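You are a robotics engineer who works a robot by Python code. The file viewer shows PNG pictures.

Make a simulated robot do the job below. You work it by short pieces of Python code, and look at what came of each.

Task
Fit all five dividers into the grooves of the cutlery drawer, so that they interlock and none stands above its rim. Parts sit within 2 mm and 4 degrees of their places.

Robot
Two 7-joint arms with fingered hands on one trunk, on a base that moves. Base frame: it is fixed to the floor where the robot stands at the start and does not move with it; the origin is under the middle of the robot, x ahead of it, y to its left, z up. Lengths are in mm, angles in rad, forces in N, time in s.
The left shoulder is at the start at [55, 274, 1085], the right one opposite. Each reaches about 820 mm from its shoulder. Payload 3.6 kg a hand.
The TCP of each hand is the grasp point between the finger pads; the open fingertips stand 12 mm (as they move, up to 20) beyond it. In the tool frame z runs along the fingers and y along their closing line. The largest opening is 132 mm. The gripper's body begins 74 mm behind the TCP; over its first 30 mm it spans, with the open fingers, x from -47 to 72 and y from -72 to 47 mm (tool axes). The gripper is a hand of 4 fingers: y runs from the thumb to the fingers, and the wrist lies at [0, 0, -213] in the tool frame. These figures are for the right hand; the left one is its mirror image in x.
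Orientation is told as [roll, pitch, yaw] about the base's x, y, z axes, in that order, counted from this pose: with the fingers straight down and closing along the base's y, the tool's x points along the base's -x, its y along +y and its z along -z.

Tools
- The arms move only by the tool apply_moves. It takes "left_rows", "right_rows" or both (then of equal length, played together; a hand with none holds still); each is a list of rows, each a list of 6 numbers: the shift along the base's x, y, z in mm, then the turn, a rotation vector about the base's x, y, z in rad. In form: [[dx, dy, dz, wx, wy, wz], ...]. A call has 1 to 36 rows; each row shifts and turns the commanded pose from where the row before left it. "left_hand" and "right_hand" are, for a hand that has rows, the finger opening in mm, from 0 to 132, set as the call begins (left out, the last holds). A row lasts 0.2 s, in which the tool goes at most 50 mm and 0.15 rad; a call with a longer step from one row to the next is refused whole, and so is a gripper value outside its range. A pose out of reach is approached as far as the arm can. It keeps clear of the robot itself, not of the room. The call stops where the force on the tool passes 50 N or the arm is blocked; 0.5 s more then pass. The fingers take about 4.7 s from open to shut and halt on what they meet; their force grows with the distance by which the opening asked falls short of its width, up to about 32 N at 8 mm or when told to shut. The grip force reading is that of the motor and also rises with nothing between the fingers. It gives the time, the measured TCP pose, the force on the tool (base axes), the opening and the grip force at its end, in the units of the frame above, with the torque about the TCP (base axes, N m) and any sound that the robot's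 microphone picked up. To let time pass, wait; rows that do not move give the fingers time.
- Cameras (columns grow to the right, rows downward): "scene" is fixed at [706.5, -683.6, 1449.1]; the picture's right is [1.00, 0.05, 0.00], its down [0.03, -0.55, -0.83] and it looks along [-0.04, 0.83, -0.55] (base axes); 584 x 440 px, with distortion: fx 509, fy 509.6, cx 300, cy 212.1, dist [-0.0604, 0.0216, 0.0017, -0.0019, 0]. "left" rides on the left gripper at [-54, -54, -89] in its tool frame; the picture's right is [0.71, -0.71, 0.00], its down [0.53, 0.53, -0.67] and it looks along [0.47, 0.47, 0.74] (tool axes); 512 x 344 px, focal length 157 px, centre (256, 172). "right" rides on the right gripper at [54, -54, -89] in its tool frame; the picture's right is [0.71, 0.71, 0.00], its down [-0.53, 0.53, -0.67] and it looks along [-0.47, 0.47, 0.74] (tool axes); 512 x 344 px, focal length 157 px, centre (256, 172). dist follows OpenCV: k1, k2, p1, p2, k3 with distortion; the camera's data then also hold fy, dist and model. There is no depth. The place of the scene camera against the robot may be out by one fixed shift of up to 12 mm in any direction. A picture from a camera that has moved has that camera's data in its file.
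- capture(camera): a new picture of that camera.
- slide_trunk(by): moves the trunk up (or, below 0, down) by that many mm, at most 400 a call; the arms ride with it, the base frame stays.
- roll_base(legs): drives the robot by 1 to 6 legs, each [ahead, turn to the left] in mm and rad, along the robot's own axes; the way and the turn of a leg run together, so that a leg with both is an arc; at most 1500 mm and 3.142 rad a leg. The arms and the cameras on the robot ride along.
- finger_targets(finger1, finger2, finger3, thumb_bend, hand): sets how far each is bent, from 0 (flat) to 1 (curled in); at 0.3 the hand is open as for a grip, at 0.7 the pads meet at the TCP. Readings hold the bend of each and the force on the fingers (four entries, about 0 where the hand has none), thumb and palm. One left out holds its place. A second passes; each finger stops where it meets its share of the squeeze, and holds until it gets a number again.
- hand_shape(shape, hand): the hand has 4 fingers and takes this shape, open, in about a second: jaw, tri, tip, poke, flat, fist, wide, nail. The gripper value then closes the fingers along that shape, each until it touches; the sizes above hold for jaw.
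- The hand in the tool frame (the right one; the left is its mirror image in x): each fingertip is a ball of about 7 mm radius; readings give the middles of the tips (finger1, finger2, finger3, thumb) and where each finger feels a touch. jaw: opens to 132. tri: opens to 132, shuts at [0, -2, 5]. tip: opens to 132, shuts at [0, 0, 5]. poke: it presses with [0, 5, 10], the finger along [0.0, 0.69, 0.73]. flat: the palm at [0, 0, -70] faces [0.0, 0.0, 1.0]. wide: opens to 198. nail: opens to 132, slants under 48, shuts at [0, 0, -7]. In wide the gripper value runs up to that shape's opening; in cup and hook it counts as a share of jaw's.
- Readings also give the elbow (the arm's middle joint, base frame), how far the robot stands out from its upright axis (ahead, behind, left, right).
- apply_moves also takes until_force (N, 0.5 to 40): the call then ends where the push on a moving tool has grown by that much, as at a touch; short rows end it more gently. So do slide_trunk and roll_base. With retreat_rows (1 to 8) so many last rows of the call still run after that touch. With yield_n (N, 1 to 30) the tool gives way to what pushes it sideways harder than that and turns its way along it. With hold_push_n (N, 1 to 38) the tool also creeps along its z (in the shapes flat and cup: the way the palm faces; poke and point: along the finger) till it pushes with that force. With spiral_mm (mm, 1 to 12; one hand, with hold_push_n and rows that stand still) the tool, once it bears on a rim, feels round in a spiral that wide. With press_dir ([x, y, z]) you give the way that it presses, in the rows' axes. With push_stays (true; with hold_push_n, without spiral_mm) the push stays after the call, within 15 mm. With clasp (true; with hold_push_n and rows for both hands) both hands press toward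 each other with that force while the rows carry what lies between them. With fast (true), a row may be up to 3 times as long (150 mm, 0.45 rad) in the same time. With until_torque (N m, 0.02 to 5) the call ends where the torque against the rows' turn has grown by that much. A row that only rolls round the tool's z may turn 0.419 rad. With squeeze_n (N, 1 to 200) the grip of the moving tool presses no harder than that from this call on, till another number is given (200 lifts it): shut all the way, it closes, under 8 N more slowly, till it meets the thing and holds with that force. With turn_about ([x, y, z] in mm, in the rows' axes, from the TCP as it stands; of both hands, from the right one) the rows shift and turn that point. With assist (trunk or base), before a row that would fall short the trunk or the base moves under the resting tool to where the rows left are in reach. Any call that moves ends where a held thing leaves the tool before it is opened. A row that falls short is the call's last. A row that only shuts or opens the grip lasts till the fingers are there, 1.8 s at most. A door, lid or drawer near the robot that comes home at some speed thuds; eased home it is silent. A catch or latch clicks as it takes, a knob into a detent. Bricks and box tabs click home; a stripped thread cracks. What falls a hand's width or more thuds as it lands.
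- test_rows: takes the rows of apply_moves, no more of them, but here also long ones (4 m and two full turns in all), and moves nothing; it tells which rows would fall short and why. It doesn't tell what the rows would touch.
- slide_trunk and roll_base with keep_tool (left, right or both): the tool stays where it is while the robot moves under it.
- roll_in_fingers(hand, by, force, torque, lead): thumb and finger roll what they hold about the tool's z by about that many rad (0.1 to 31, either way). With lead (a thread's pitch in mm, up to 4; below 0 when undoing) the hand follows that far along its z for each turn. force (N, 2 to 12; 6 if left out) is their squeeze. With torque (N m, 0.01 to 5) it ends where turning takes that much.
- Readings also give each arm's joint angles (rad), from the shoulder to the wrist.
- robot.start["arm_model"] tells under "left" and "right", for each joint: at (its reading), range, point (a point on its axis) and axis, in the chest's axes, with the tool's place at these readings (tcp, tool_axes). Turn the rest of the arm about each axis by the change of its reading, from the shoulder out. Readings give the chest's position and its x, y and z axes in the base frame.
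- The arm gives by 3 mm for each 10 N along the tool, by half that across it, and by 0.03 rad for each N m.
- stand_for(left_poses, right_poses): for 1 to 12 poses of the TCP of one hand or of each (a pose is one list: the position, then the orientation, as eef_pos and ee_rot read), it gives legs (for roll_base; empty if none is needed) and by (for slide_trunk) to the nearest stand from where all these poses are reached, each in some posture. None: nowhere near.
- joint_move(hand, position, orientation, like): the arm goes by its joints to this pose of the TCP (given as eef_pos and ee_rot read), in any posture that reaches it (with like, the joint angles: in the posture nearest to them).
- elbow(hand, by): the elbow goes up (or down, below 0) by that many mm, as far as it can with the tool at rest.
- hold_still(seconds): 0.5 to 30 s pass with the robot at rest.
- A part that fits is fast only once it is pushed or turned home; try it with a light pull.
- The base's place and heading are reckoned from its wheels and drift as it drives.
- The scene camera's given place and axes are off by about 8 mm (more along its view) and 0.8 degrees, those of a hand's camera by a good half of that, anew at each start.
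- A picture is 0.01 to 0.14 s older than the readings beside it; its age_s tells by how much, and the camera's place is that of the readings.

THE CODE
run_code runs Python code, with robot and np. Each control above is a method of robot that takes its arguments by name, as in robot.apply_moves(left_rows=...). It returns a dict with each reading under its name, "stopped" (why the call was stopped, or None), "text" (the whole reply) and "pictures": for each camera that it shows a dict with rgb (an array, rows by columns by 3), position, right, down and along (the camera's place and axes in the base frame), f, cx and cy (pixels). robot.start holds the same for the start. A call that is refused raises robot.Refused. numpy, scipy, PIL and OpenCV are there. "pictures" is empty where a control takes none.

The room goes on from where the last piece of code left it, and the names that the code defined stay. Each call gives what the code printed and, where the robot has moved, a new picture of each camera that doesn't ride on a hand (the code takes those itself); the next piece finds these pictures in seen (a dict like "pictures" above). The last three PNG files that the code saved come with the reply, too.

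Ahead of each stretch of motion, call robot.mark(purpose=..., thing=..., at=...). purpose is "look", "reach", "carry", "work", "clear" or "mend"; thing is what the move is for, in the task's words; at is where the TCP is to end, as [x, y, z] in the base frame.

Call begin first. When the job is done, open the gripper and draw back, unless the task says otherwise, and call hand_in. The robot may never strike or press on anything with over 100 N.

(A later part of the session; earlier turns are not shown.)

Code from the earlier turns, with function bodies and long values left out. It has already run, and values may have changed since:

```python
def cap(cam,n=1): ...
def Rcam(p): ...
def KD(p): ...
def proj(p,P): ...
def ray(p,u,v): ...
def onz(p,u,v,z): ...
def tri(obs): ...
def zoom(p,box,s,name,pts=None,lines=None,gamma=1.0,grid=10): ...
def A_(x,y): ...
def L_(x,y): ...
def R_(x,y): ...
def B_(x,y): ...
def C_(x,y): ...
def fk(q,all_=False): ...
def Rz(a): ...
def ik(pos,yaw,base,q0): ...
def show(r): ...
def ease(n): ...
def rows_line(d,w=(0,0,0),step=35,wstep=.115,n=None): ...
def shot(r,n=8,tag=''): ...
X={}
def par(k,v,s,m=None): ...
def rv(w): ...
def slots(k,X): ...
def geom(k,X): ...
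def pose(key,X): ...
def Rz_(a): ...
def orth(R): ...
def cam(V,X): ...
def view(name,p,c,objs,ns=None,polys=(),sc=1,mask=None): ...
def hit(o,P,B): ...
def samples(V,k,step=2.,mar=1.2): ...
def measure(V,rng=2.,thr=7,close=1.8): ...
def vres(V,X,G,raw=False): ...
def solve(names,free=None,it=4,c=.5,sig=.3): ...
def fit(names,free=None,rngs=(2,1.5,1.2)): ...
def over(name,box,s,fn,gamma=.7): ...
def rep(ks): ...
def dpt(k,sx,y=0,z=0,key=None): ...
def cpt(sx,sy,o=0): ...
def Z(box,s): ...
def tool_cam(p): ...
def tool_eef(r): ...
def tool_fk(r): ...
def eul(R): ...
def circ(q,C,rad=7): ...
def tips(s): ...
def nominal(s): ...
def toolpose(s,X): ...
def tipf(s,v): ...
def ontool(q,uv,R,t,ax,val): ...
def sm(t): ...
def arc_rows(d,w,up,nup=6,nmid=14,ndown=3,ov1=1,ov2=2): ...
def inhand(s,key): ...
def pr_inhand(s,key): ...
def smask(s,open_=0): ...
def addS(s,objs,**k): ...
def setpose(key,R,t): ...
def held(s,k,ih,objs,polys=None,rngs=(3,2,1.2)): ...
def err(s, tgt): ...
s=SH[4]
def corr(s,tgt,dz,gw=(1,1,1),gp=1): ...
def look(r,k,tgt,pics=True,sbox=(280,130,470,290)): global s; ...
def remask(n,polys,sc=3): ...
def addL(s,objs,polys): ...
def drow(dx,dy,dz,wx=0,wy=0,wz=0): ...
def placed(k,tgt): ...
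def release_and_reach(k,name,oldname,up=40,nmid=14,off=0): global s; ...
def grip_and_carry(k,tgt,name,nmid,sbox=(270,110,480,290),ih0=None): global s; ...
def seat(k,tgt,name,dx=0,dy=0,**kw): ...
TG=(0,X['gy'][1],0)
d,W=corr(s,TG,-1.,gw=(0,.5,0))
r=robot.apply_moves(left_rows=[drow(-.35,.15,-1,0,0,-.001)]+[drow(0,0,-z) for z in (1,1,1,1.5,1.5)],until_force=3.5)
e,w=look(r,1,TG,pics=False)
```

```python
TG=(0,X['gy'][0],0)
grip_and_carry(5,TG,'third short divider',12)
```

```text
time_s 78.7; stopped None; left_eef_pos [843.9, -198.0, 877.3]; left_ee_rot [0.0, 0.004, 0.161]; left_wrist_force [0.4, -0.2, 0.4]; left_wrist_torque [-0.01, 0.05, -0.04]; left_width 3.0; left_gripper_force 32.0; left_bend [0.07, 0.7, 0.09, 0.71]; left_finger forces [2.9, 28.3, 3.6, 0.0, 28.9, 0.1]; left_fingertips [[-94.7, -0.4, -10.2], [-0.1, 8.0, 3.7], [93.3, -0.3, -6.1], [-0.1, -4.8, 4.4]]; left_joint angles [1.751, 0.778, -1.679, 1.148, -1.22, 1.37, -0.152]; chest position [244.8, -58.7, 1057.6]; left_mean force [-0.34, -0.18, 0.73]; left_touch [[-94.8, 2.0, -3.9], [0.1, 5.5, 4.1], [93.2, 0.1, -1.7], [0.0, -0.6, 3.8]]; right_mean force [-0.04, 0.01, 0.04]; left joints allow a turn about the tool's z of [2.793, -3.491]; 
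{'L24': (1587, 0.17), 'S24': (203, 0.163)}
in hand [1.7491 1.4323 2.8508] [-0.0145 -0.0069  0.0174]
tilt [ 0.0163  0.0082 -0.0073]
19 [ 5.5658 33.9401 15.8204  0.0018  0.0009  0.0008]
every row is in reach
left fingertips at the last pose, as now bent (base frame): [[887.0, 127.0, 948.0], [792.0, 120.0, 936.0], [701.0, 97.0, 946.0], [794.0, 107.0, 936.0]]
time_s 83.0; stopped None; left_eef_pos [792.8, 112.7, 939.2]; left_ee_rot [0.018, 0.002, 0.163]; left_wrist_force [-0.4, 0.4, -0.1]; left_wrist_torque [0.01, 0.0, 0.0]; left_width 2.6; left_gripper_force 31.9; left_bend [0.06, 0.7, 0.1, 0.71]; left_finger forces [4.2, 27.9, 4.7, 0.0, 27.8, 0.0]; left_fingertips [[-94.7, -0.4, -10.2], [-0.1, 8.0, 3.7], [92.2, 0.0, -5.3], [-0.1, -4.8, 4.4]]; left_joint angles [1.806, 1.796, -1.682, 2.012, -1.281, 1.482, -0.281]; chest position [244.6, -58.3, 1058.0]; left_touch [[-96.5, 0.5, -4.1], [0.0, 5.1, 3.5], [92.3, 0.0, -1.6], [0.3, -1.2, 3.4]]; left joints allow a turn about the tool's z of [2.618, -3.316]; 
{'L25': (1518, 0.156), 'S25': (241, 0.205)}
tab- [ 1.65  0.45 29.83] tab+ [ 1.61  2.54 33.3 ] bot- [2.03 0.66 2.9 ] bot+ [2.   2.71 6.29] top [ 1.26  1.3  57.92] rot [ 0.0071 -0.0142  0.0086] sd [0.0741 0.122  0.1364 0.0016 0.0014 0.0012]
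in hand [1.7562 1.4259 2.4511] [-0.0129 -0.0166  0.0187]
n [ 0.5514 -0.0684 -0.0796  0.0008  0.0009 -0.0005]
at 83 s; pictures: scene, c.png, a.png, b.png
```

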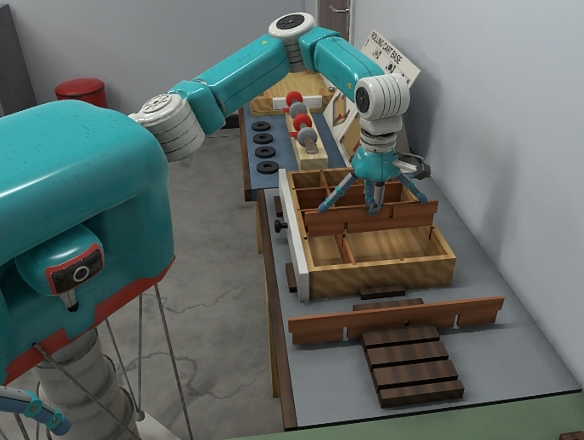

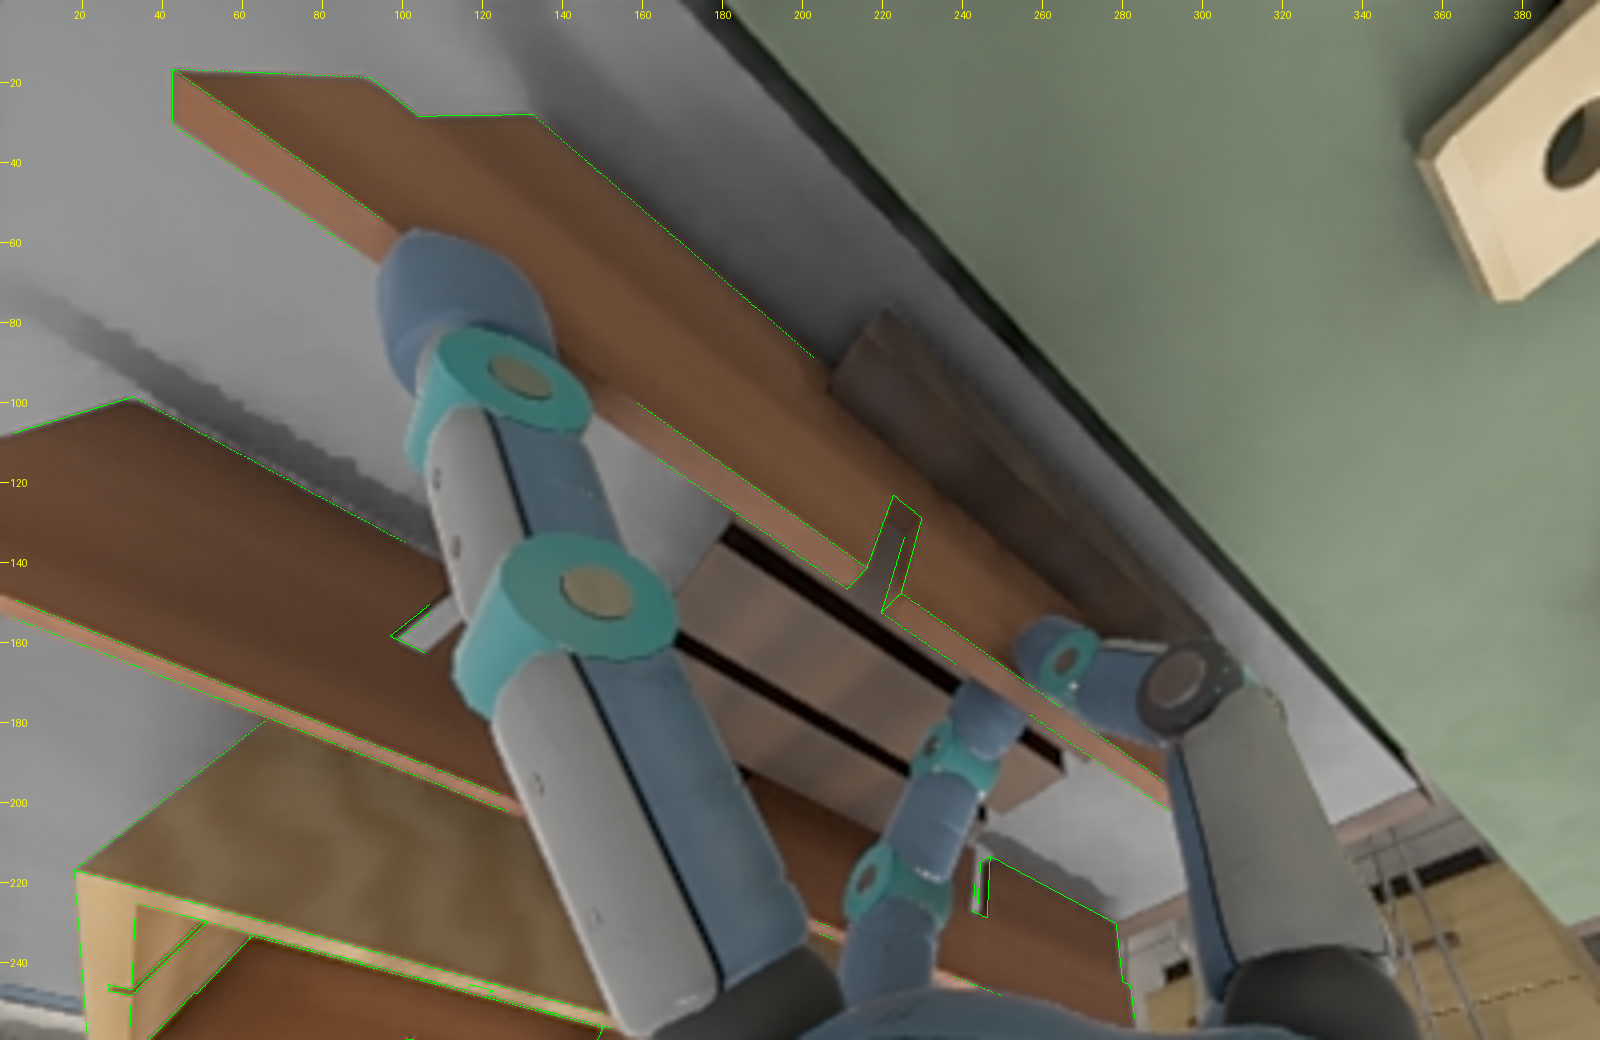

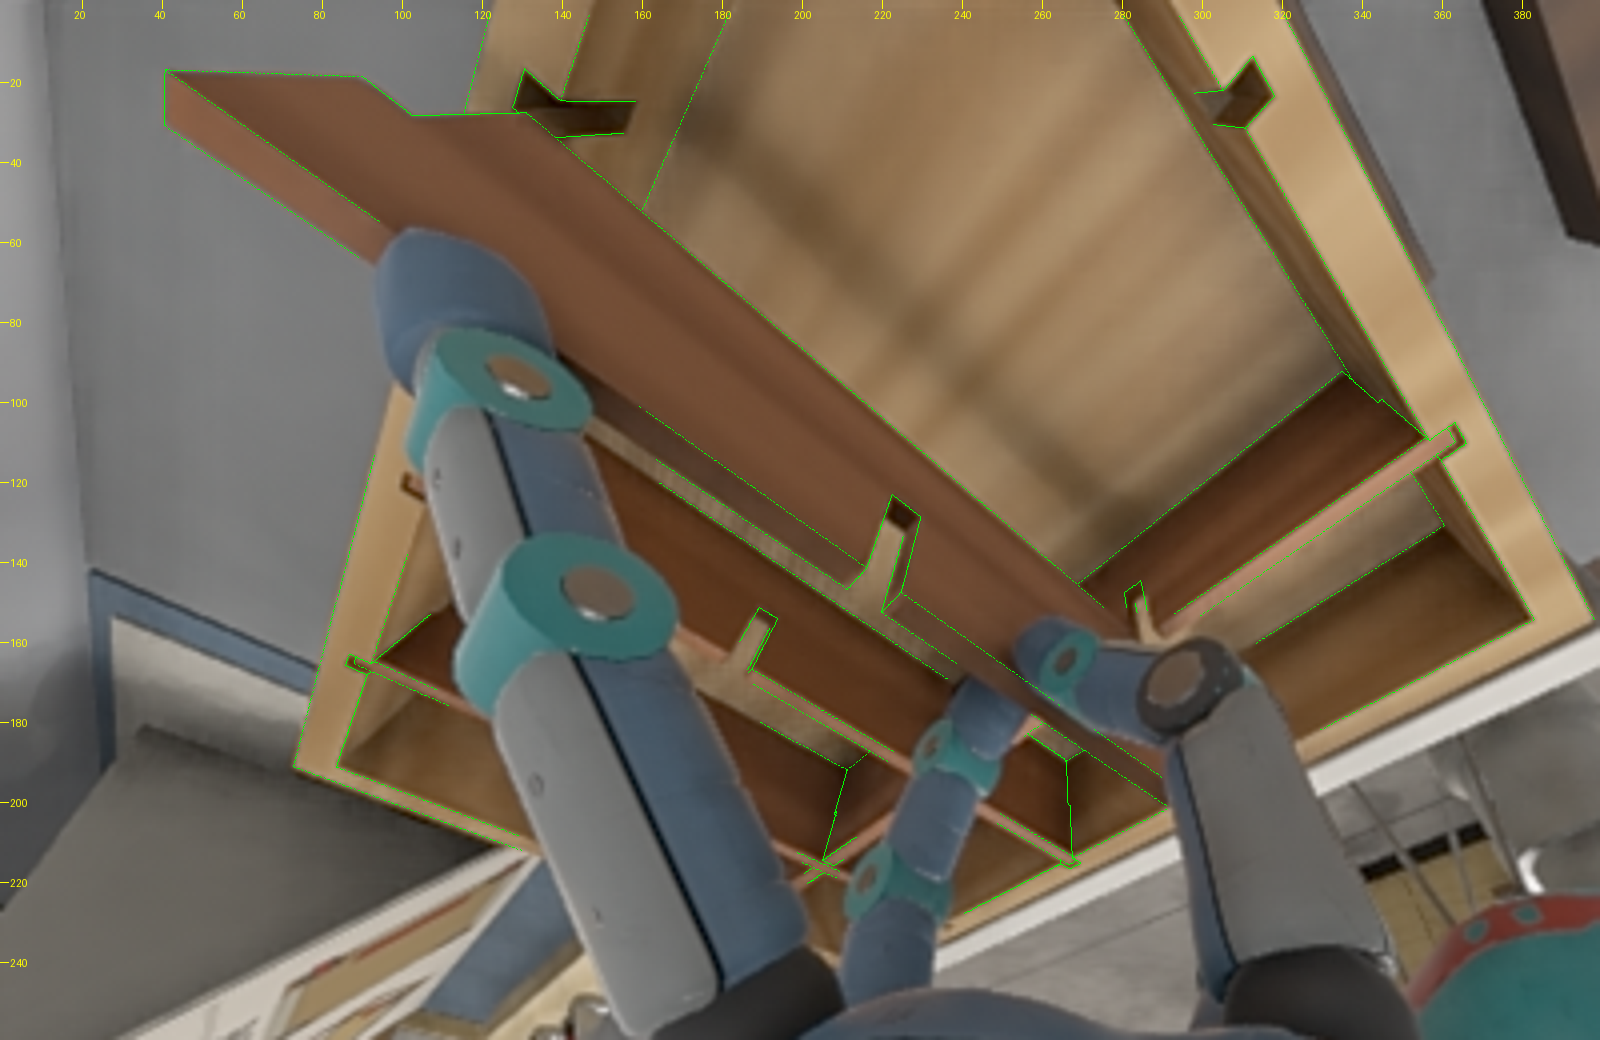

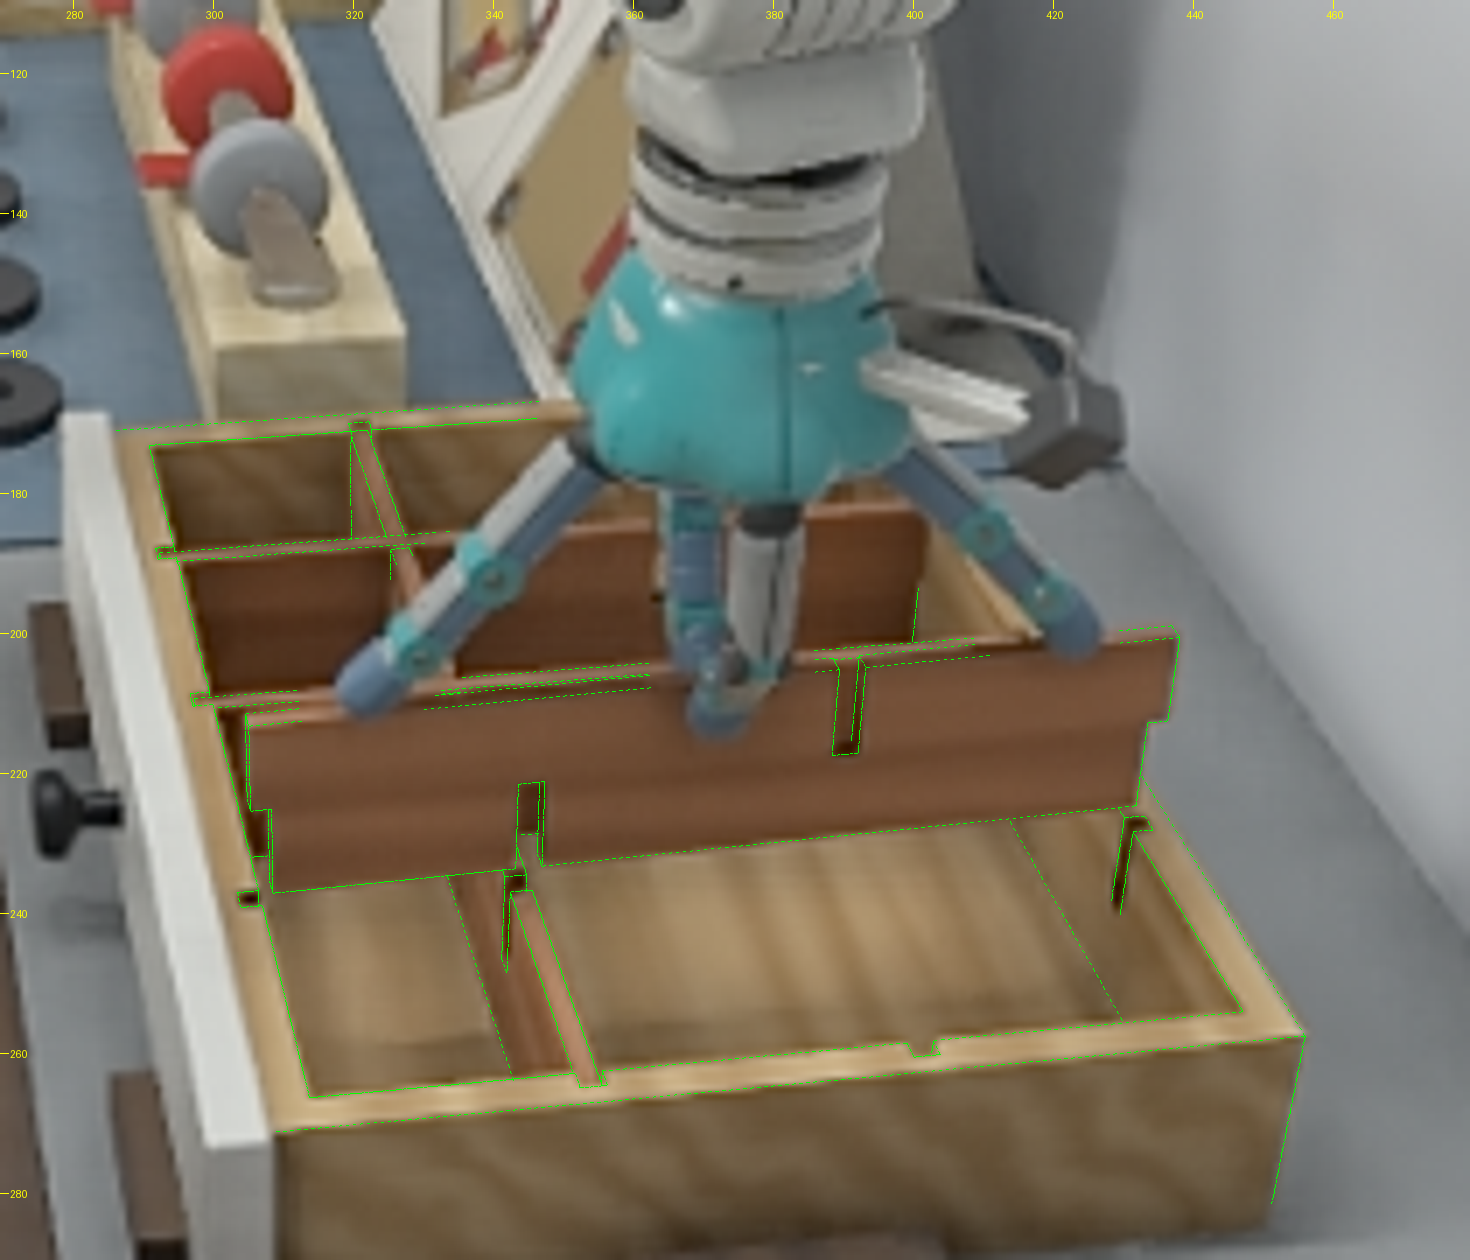

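```python
d,W=corr(s,TG,-2.5,gw=(.8,.9,.9))
r=robot.apply_moves(left_rows=rows_line(d,W,n=2));show(r)
e,w=look(r,5,TG,pics=False)
if abs(e[0])<1 and abs(w[1])<.008:
    d,W=corr(s,TG,-.7,gw=(0,0,.5),gp=.7);rest=e[2]-.7-2.5
    r=robot.apply_moves(left_rows=[list(np.r_[d,W])]+[drow(0,0,-z*rest/26) for z in (1.5,1.5,2,3,5,5,4,2.5,1.5)],until_force=3.5);show(r)
    look(r,5,TG,pics=False)
```

```text
tab- [ 1.65  0.45 29.83] tab+ [ 1.61  2.54 33.3 ] bot- [2.03 0.66 2.9 ] bot+ [2.   2.71 6.29] top [ 1.26  1.3  57.92] rot [ 0.0071 -0.0142  0.0086] sd [0.0741 0.122  0.1364 0.0016 0.0014 0.0012]
corr [-1.0862 -1.5499 -2.4636] [-0.0078  0.0116 -0.0078]
time_s 83.6; stopped None; left_eef_pos [792.5, 110.1, 938.4]; left_ee_rot [0.013, 0.016, 0.153]; left_wrist_force [0.5, -0.4, -0.7]; left_wrist_torque [0.0, 0.01, 0.03]; left_width 2.6; left_gripper_force 31.9; left_bend [0.06, 0.7, 0.1, 0.71]; left_finger forces [4.2, 28.0, 4.6, 0.1, 27.8, 0.0]; left_fingertips [[-94.7, -0.4, -10.2], [-0.1, 8.0, 3.7], [92.2, 0.0, -5.3], [-0.1, -4.8, 4.4]]; left_joint angles [1.801, 1.794, -1.682, 2.012, -1.272, 1.473, -0.291]; chest position [244.6, -58.4, 1058.0]; left_touch [[-96.0, 1.4, -3.4], [0.4, 4.7, 4.0], [91.6, 0.1, -0.9], [-0.1, -1.5, 3.7]]; left joints allow a turn about the tool's z of [2.618, -3.316]; 
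{'L26': (1517, 0.164), 'S26': (245, 0.205)}
tab- [-0.13  0.14 28.77] tab+ [-0.13 -0.03 30.35] bot- [0.05 0.13 1.81] bot+ [ 0.04 -0.03  3.36] top [-0.3   0.06 55.92] rot [-0.0002 -0.0065 -0.0007] sd [0.0758 0.1218 0.1434 0.0015 0.0015 0.0012]
in hand [1.7107 1.5492 2.1059] [-0.0124 -0.0196  0.0173]
n [ 0.6677  1.1538  0.2403 -0.0002 -0.0003  0.0003]
tab- [-0.13  0.14 28.77] tab+ [-0.13 -0.03 30.35] bot- [0.05 0.13 1.81] bot+ [ 0.04 -0.03  3.36] top [-0.3   0.06 55.92] rot [-0.0002 -0.0065 -0.0007] sd [0.0758 0.1218 0.1434 0.0015 0.0015 0.0012]
corr [ 0.0976 -0.023  -0.7   ] [0.     0.     0.0003]
time_s 85.8; stopped None; left_eef_pos [792.6, 110.6, 909.8]; left_ee_rot [0.015, 0.013, 0.153]; left_wrist_force [-0.2, 0.4, -0.3]; left_wrist_torque [-0.03, 0.0, 0.03]; left_width 2.6; left_gripper_force 32.1; left_bend [0.06, 0.7, 0.1, 0.71]; left_finger forces [4.2, 28.1, 4.6, 0.0, 28.0, 0.0]; left_fingertips [[-94.7, -0.4, -10.2], [-0.1, 8.0, 3.7], [92.2, 0.0, -5.3], [-0.1, -4.8, 4.4]]; left_joint angles [1.745, 1.784, -1.705, 2.03, -1.311, 1.4, -0.283]; chest position [244.6, -58.4, 1058.0]; left_touch [[-95.9, 0.5, -3.6], [-0.1, 5.0, 3.7], [92.1, -0.4, -1.4], [-0.2, -1.2, 3.7]]; left joints allow a turn about the tool's z of [2.618, -3.316]; 
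{'L27': (1625, 0.17), 'S27': (189, 0.177)}
tab- [-0.16 -1.07  3.09] tab+ [-0.16 -0.84  3.75] bot- [ -0.09  -1.04 -23.87] bot+ [ -0.09  -0.82 -23.23] top [-0.23 -0.98 29.78] rot [ 0.001  -0.0027  0.0009] sd [0.0757 0.1317 0.1412 0.0017 0.0015 0.0014]
in hand [1.8172 1.3051 2.5537] [-0.0131 -0.0151  0.0192]
n [ 0.3991 -0.0756  0.5635  0.0007 -0.0001  0.0003]
at 86 s; pictures: scene
```

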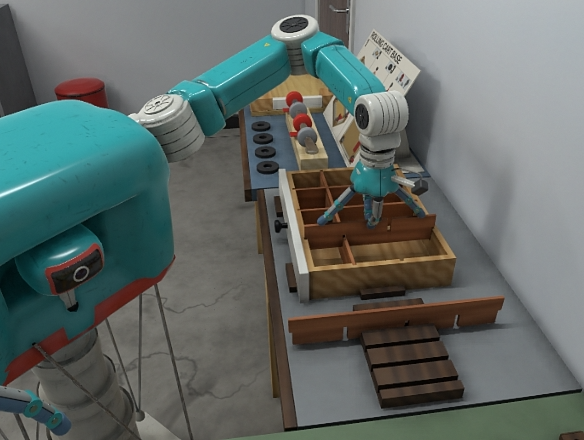

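```python
r=robot.apply_moves(left_rows=[drow(.15,.9,-1.2,0,0,0)]+[drow(0,0,-z) for z in (1,1,1,1.5,1.5)],until_force=3.5);show(r)
e,w=look(r,5,TG,pics=False)
if r['stopped'] is None and e[2]<-3 and abs(w[1])<.009: seat(5,TG,'third short divider',dx=float(np.clip(.1-e[0],-.3,.3)))
```

```text
time_s 87.5; stopped None; left_eef_pos [793.1, 110.7, 902.9]; left_ee_rot [0.012, 0.013, 0.154]; left_wrist_force [-0.1, 0.2, 0.9]; left_wrist_torque [0.01, -0.02, 0.0]; left_width 2.6; left_gripper_force 32.2; left_bend [0.06, 0.7, 0.1, 0.71]; left_finger forces [4.2, 28.1, 4.7, 0.0, 27.9, 0.1]; left_fingertips [[-94.7, -0.4, -10.2], [-0.1, 8.0, 3.7], [92.2, 0.0, -5.3], [-0.1, -4.8, 4.4]]; left_joint angles [1.728, 1.78, -1.712, 2.032, -1.321, 1.377, -0.283]; chest position [244.5, -58.4, 1058.0]; left_touch [[-95.7, 0.9, -4.0], [0.1, 4.4, 3.1], [92.5, 0.1, -1.4], [0.1, -0.5, 4.3]]; left joints allow a turn about the tool's z of [2.618, -3.316]; 
{'L28': (1661, 0.19), 'S28': (179, 0.145)}
tab- [-0.19 -0.16 -4.58] tab+ [-0.19  0.2  -3.65] bot- [ -0.08  -0.16 -31.53] bot+ [ -0.09   0.19 -30.62] top [-0.29  0.02 22.25] rot [ 0.     -0.0038  0.0015] sd [0.0744 0.1295 0.1405 0.0017 0.0015 0.0014]
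in hand [1.7886 1.3351 2.5068] [-0.0131 -0.0159  0.0189]
n [-0.0268  0.3074  0.8124  0.001  -0.0005  0.0012]
time_s 90.4; stopped stopped in row 12 (left hand): the force on the tool changed by as much as was asked; the commanded pose now lies on the row's line, as far along as the tool got; left_eef_pos [792.2, 111.3, 878.9]; left_ee_rot [0.013, 0.018, 0.155]; left_wrist_force [0.9, -0.6, 1.3]; left_wrist_torque [0.0, 0.11, 0.02]; left_width 3.1; left_gripper_force 31.9; left_bend [0.06, 0.7, 0.1, 0.71]; left_finger forces [4.1, 28.3, 5.4, 0.0, 28.0, 0.1]; left_fingertips [[-96.4, 0.3, -9.2], [-0.1, 8.0, 3.7], [92.2, 0.0, -5.3], [-0.1, -4.8, 4.4]]; left_joint angles [1.676, 1.765, -1.728, 2.035, -1.351, 1.314, -0.278]; chest position [244.6, -58.5, 1058.0]; left_touch [[-96.1, 1.1, -4.3], [0.2, 3.9, 3.8], [92.0, 0.0, -0.6], [0.0, -2.1, 4.7]]; left joints allow a turn about the tool's z of [2.618, -3.142]; stopped in row 12 (left hand) the force on the tool changed by as much as was asked; the commanded pose now lies on the row's line, as far along as the tool got; 
{'L29': (1762, 0.209), 'S29': (152, 0.133)}
tab- [  0.01  -0.82 -27.72] tab+ [  0.01  -0.13 -28.37] bot- [ -0.06  -0.82 -54.7 ] bot+ [ -0.06  -0.14 -55.33] top [ 0.08 -0.47 -1.68] rot [-0.0002  0.0027  0.0028] sd [0.0812 0.1472 0.1667 0.002  0.0018 0.0016]
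in hand [1.8033 1.2522 2.6394] [-0.0137 -0.0154  0.0198]
n [ 0.304  -0.1499  0.3293  0.0022  0.0009  0.0007]
at 90 s; pictures: scene, a.png, b.png
```

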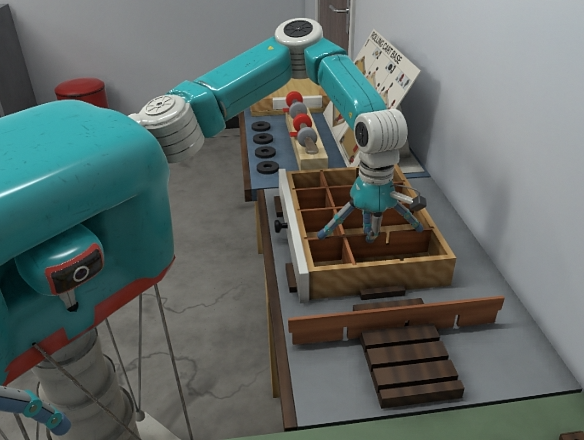

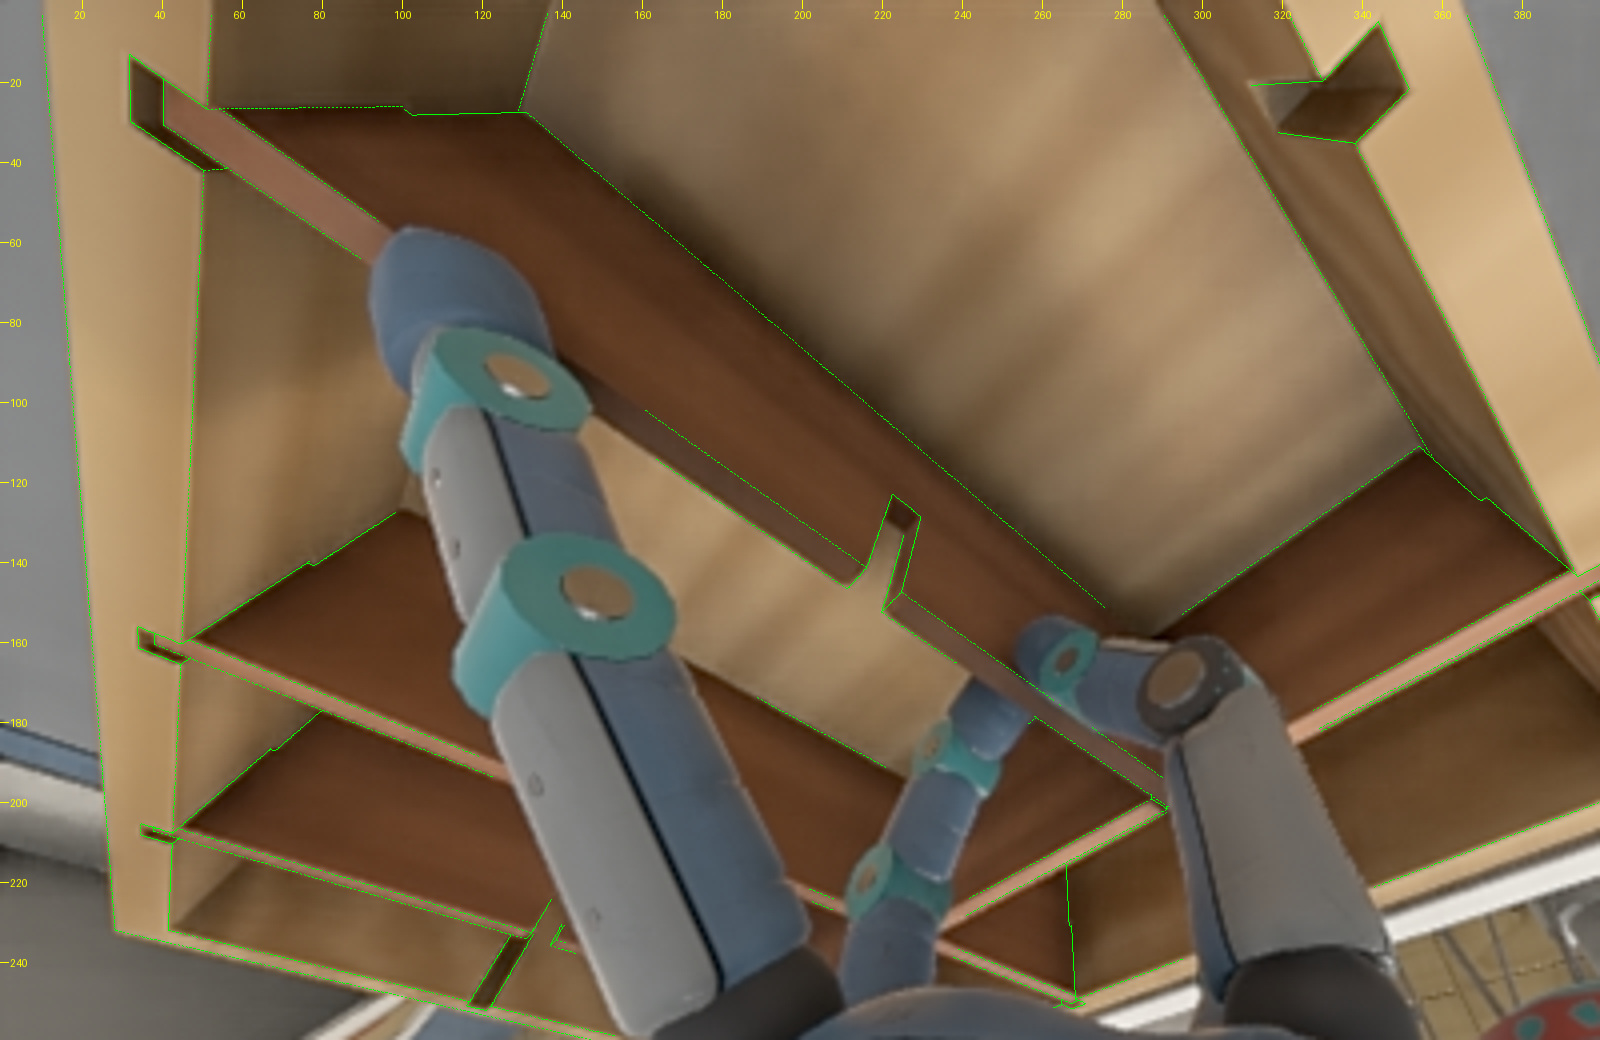

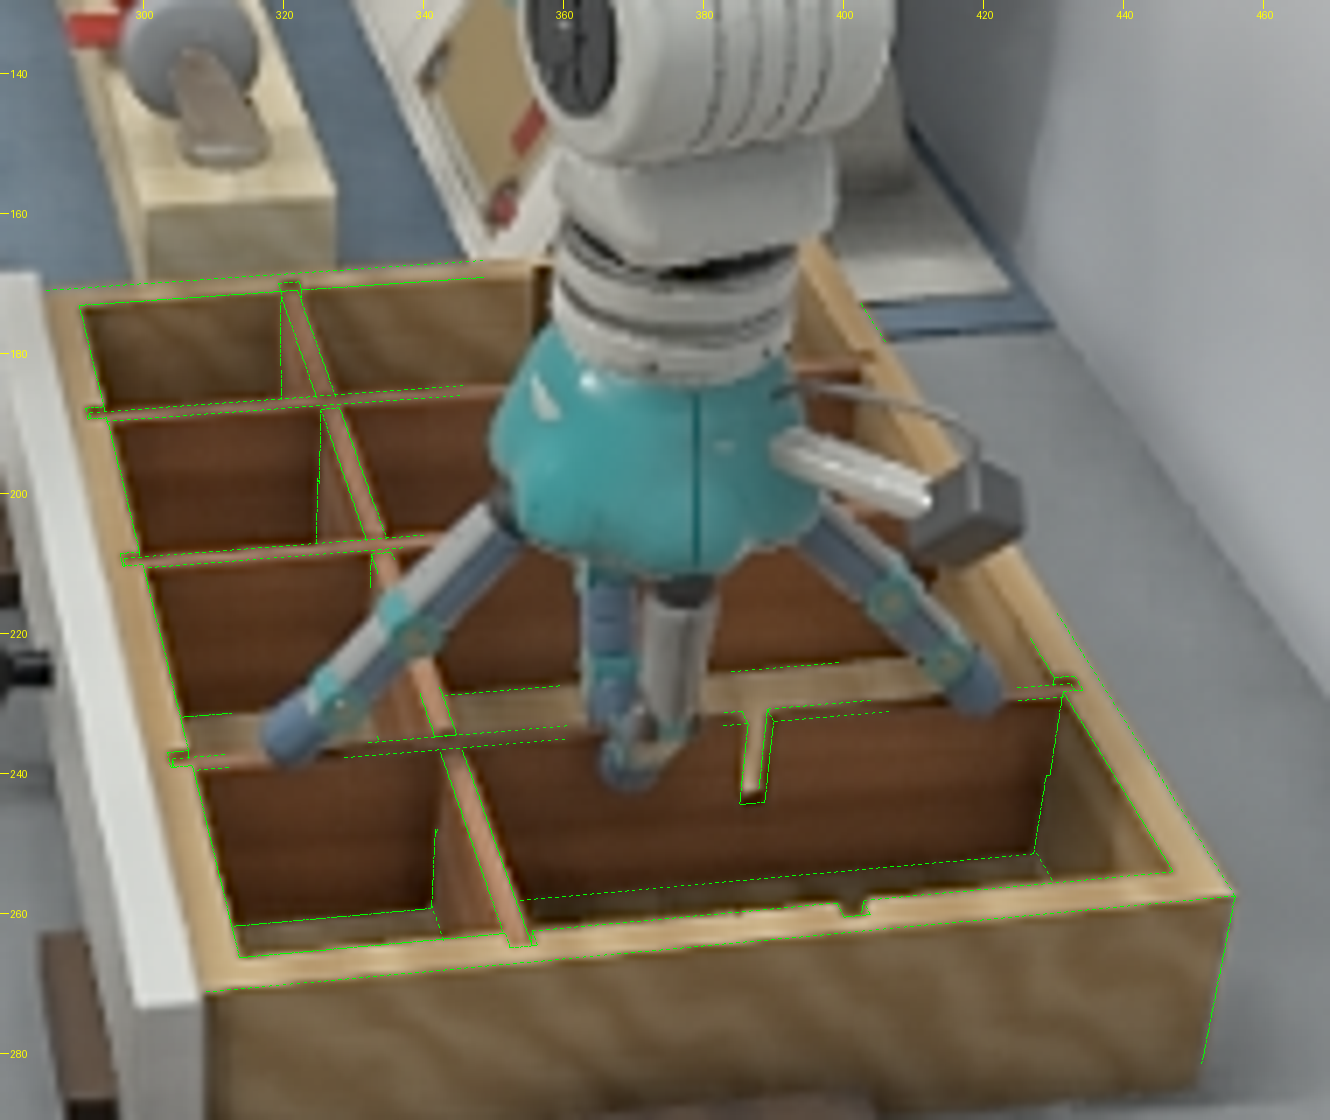

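```python
placed(5,TG)
release_and_reach(2,'long divider with slots below','third short divider',nmid=9,off=-4)
```

```text
every row is in reach
left fingertips at the last pose, as now bent (base frame): [[916.0, -69.0, 888.0], [820.0, -78.0, 875.0], [730.0, -101.0, 884.0], [822.0, -90.0, 875.0]] [-0.0102 -0.0201  0.0161] [ 4.2208 28.8519 12.      0.0015  0.003   0.0024] 14
time_s 91.9; stopped None; left_eef_pos [792.4, 111.4, 879.4]; left_ee_rot [0.01, 0.01, 0.153]; left_wrist_force [0.8, 0.0, 2.2]; left_wrist_torque [-0.01, -0.27, 0.01]; left_width 21.7; left_gripper_force 0.0; left_bend [0.06, 0.64, 0.04, 0.63]; left_finger forces [2.7, 0.0, 0.0, 0.0, 0.0, 0.0]; left_fingertips [[-95.2, 0.0, -8.0], [0.3, 17.2, 4.7], [97.4, 0.1, -10.6], [0.1, -16.0, 4.5]]; left_joint angles [1.676, 1.766, -1.728, 2.04, -1.36, 1.312, -0.272]; chest position [244.4, -58.5, 1058.0]; left_mean force [0.45, 0.0, 1.83]; left_touch [[-95.7, 0.9, -3.4], None, None, None]; right_mean force [-0.05, 0.08, 0.26]; left joints allow a turn about the tool's z of [2.618, -3.142]; 
time_s 96.1; stopped None; left_eef_pos [820.8, -84.5, 878.7]; left_ee_rot [0.001, -0.001, 0.163]; left_wrist_force [-0.3, 0.4, 1.0]; left_wrist_torque [0.04, -0.07, -0.03]; left_width 21.7; left_gripper_force 0.2; left_bend [0.07, 0.64, 0.05, 0.63]; left_finger forces [0.8, 0.0, 0.0, 0.0, 0.0, 0.0]; left_fingertips [[-92.5, -0.3, -7.1], [0.3, 17.2, 4.7], [97.4, 0.1, -10.6], [0.1, -16.0, 4.5]]; left_joint angles [1.703, 1.164, -1.644, 1.642, -1.319, 1.332, -0.042]; chest position [244.3, -57.5, 1059.4]; left_touch [[-92.9, 0.7, -0.4], None, None, None]; left joints allow a turn about the tool's z of [2.967, -3.142]; 
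{'L30': (1472, 0.225)}
in hand [ 4.5112 -0.0708  1.1613] [-0.0006  0.0026  0.0094]
at 96 s; pictures: scene, a.png
```

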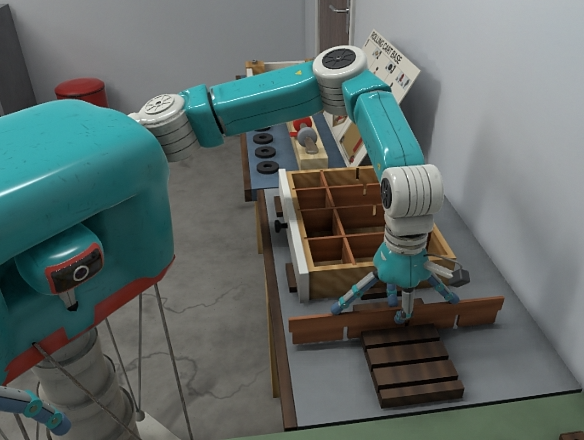

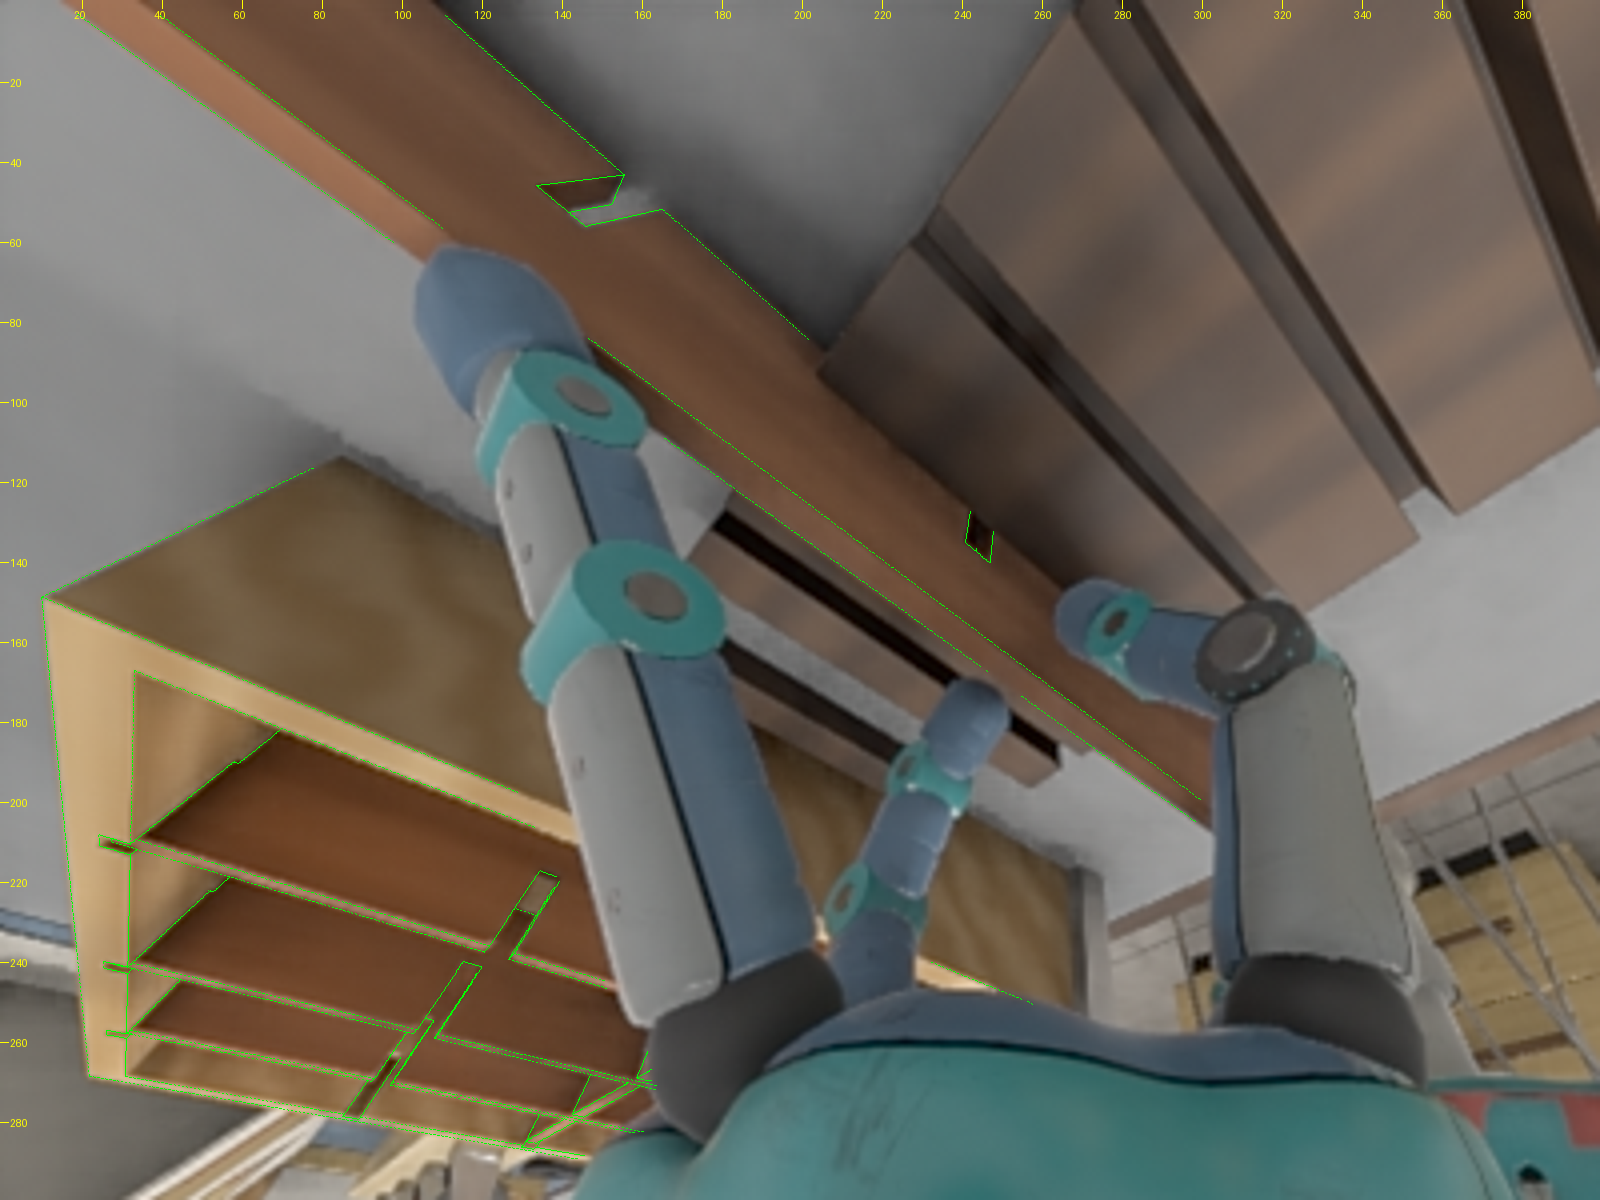

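```python
F1c=[(275,215),(305,168),(400,180),(445,260),(488,310),(502,400),(548,450),(615,715),(470,780),(365,545),(335,500),(340,465),(295,330)]
TG=(X['gx'][1],0,np.pi/2)
grip_and_carry(2,TG,'long divider with slots below',15)
```

```text
time_s 97.8; stopped None; left_eef_pos [820.9, -84.3, 878.4]; left_ee_rot [0.001, 0.0, 0.163]; left_wrist_force [0.5, 0.0, -0.1]; left_wrist_torque [0.0, -0.03, 0.01]; left_width 3.7; left_gripper_force 32.4; left_bend [0.09, 0.7, 0.07, 0.68]; left_finger forces [3.3, 27.9, 2.9, 0.0, 28.7, 0.1]; left_fingertips [[-92.9, -0.6, -6.1], [-0.3, 6.6, 3.9], [94.9, -0.2, -8.1], [0.2, -4.5, 4.0]]; left_joint angles [1.702, 1.164, -1.644, 1.642, -1.318, 1.332, -0.042]; chest position [244.4, -57.5, 1059.4]; left_mean force [-0.03, -0.18, 0.53]; left_touch [[-92.9, -0.1, -1.7], [-0.8, 4.9, 3.5], [95.2, -0.6, -3.0], [0.3, -2.1, 3.7]]; right_mean force [-0.15, -0.21, -0.02]; left joints allow a turn about the tool's z of [2.967, -3.142]; 
{'L31': (1435, 0.216), 'S31': (306, 0.139)}
in hand [4.2056 1.159  1.8113] [-0.0222  0.0032  0.0009]
tilt [-0.0012  0.0214  0.0079]
22 [ 0.4889 25.0363 15.8204  0.0019  0.002   0.1393]
every row is in reach
left fingertips at the last pose, as now bent (base frame): [[799.0, 290.0, 947.0], [809.0, 197.0, 937.0], [832.0, 105.0, 949.0], [820.0, 199.0, 937.0]]
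time_s 102.8; stopped None; left_eef_pos [815.4, 198.8, 940.0]; left_ee_rot [0.019, -0.005, 1.749]; left_wrist_force [0.0, -0.4, -0.9]; left_wrist_torque [-0.01, -0.03, 0.02]; left_width 3.5; left_gripper_force 32.0; left_bend [0.09, 0.7, 0.07, 0.68]; left_finger forces [3.3, 28.0, 3.2, 0.1, 28.5, 0.1]; left_fingertips [[-92.9, -0.6, -6.1], [-0.3, 6.6, 3.9], [94.9, -0.2, -8.1], [0.2, -4.5, 4.0]]; left_joint angles [1.758, 1.972, -1.693, 1.901, -1.281, 1.511, 1.012]; chest position [244.5, -58.3, 1056.9]; left_touch [[-93.4, 0.7, -0.5], [-0.2, 4.0, 4.4], [94.9, 0.2, -3.1], [-0.4, -2.1, 3.9]]; left joints allow a turn about the tool's z of [4.014, -1.92]; 
{'L32': (1847, 0.144), 'S32': (154, 0.107)}
tab- [ 1.96 -0.12 33.07] tab+ [-1.46 -0.14 31.75] bot- [ 2.23 -0.22  6.09] bot+ [-1.15 -0.24  4.8 ] top [-0.03 -0.04 58.77] rot [-0.0038 -0.0106  0.01  ] sd [0.0854 0.0731 0.1098 0.0015 0.0009 0.0005]
in hand [4.4819 0.8503 2.3528] [-0.0282  0.0093  0.0054]
n [ 0.3175 -0.1474  0.1734 -0.0001  0.     -0.0003]
at 103 s; pictures: scene, c.png, a.png, b.png
```

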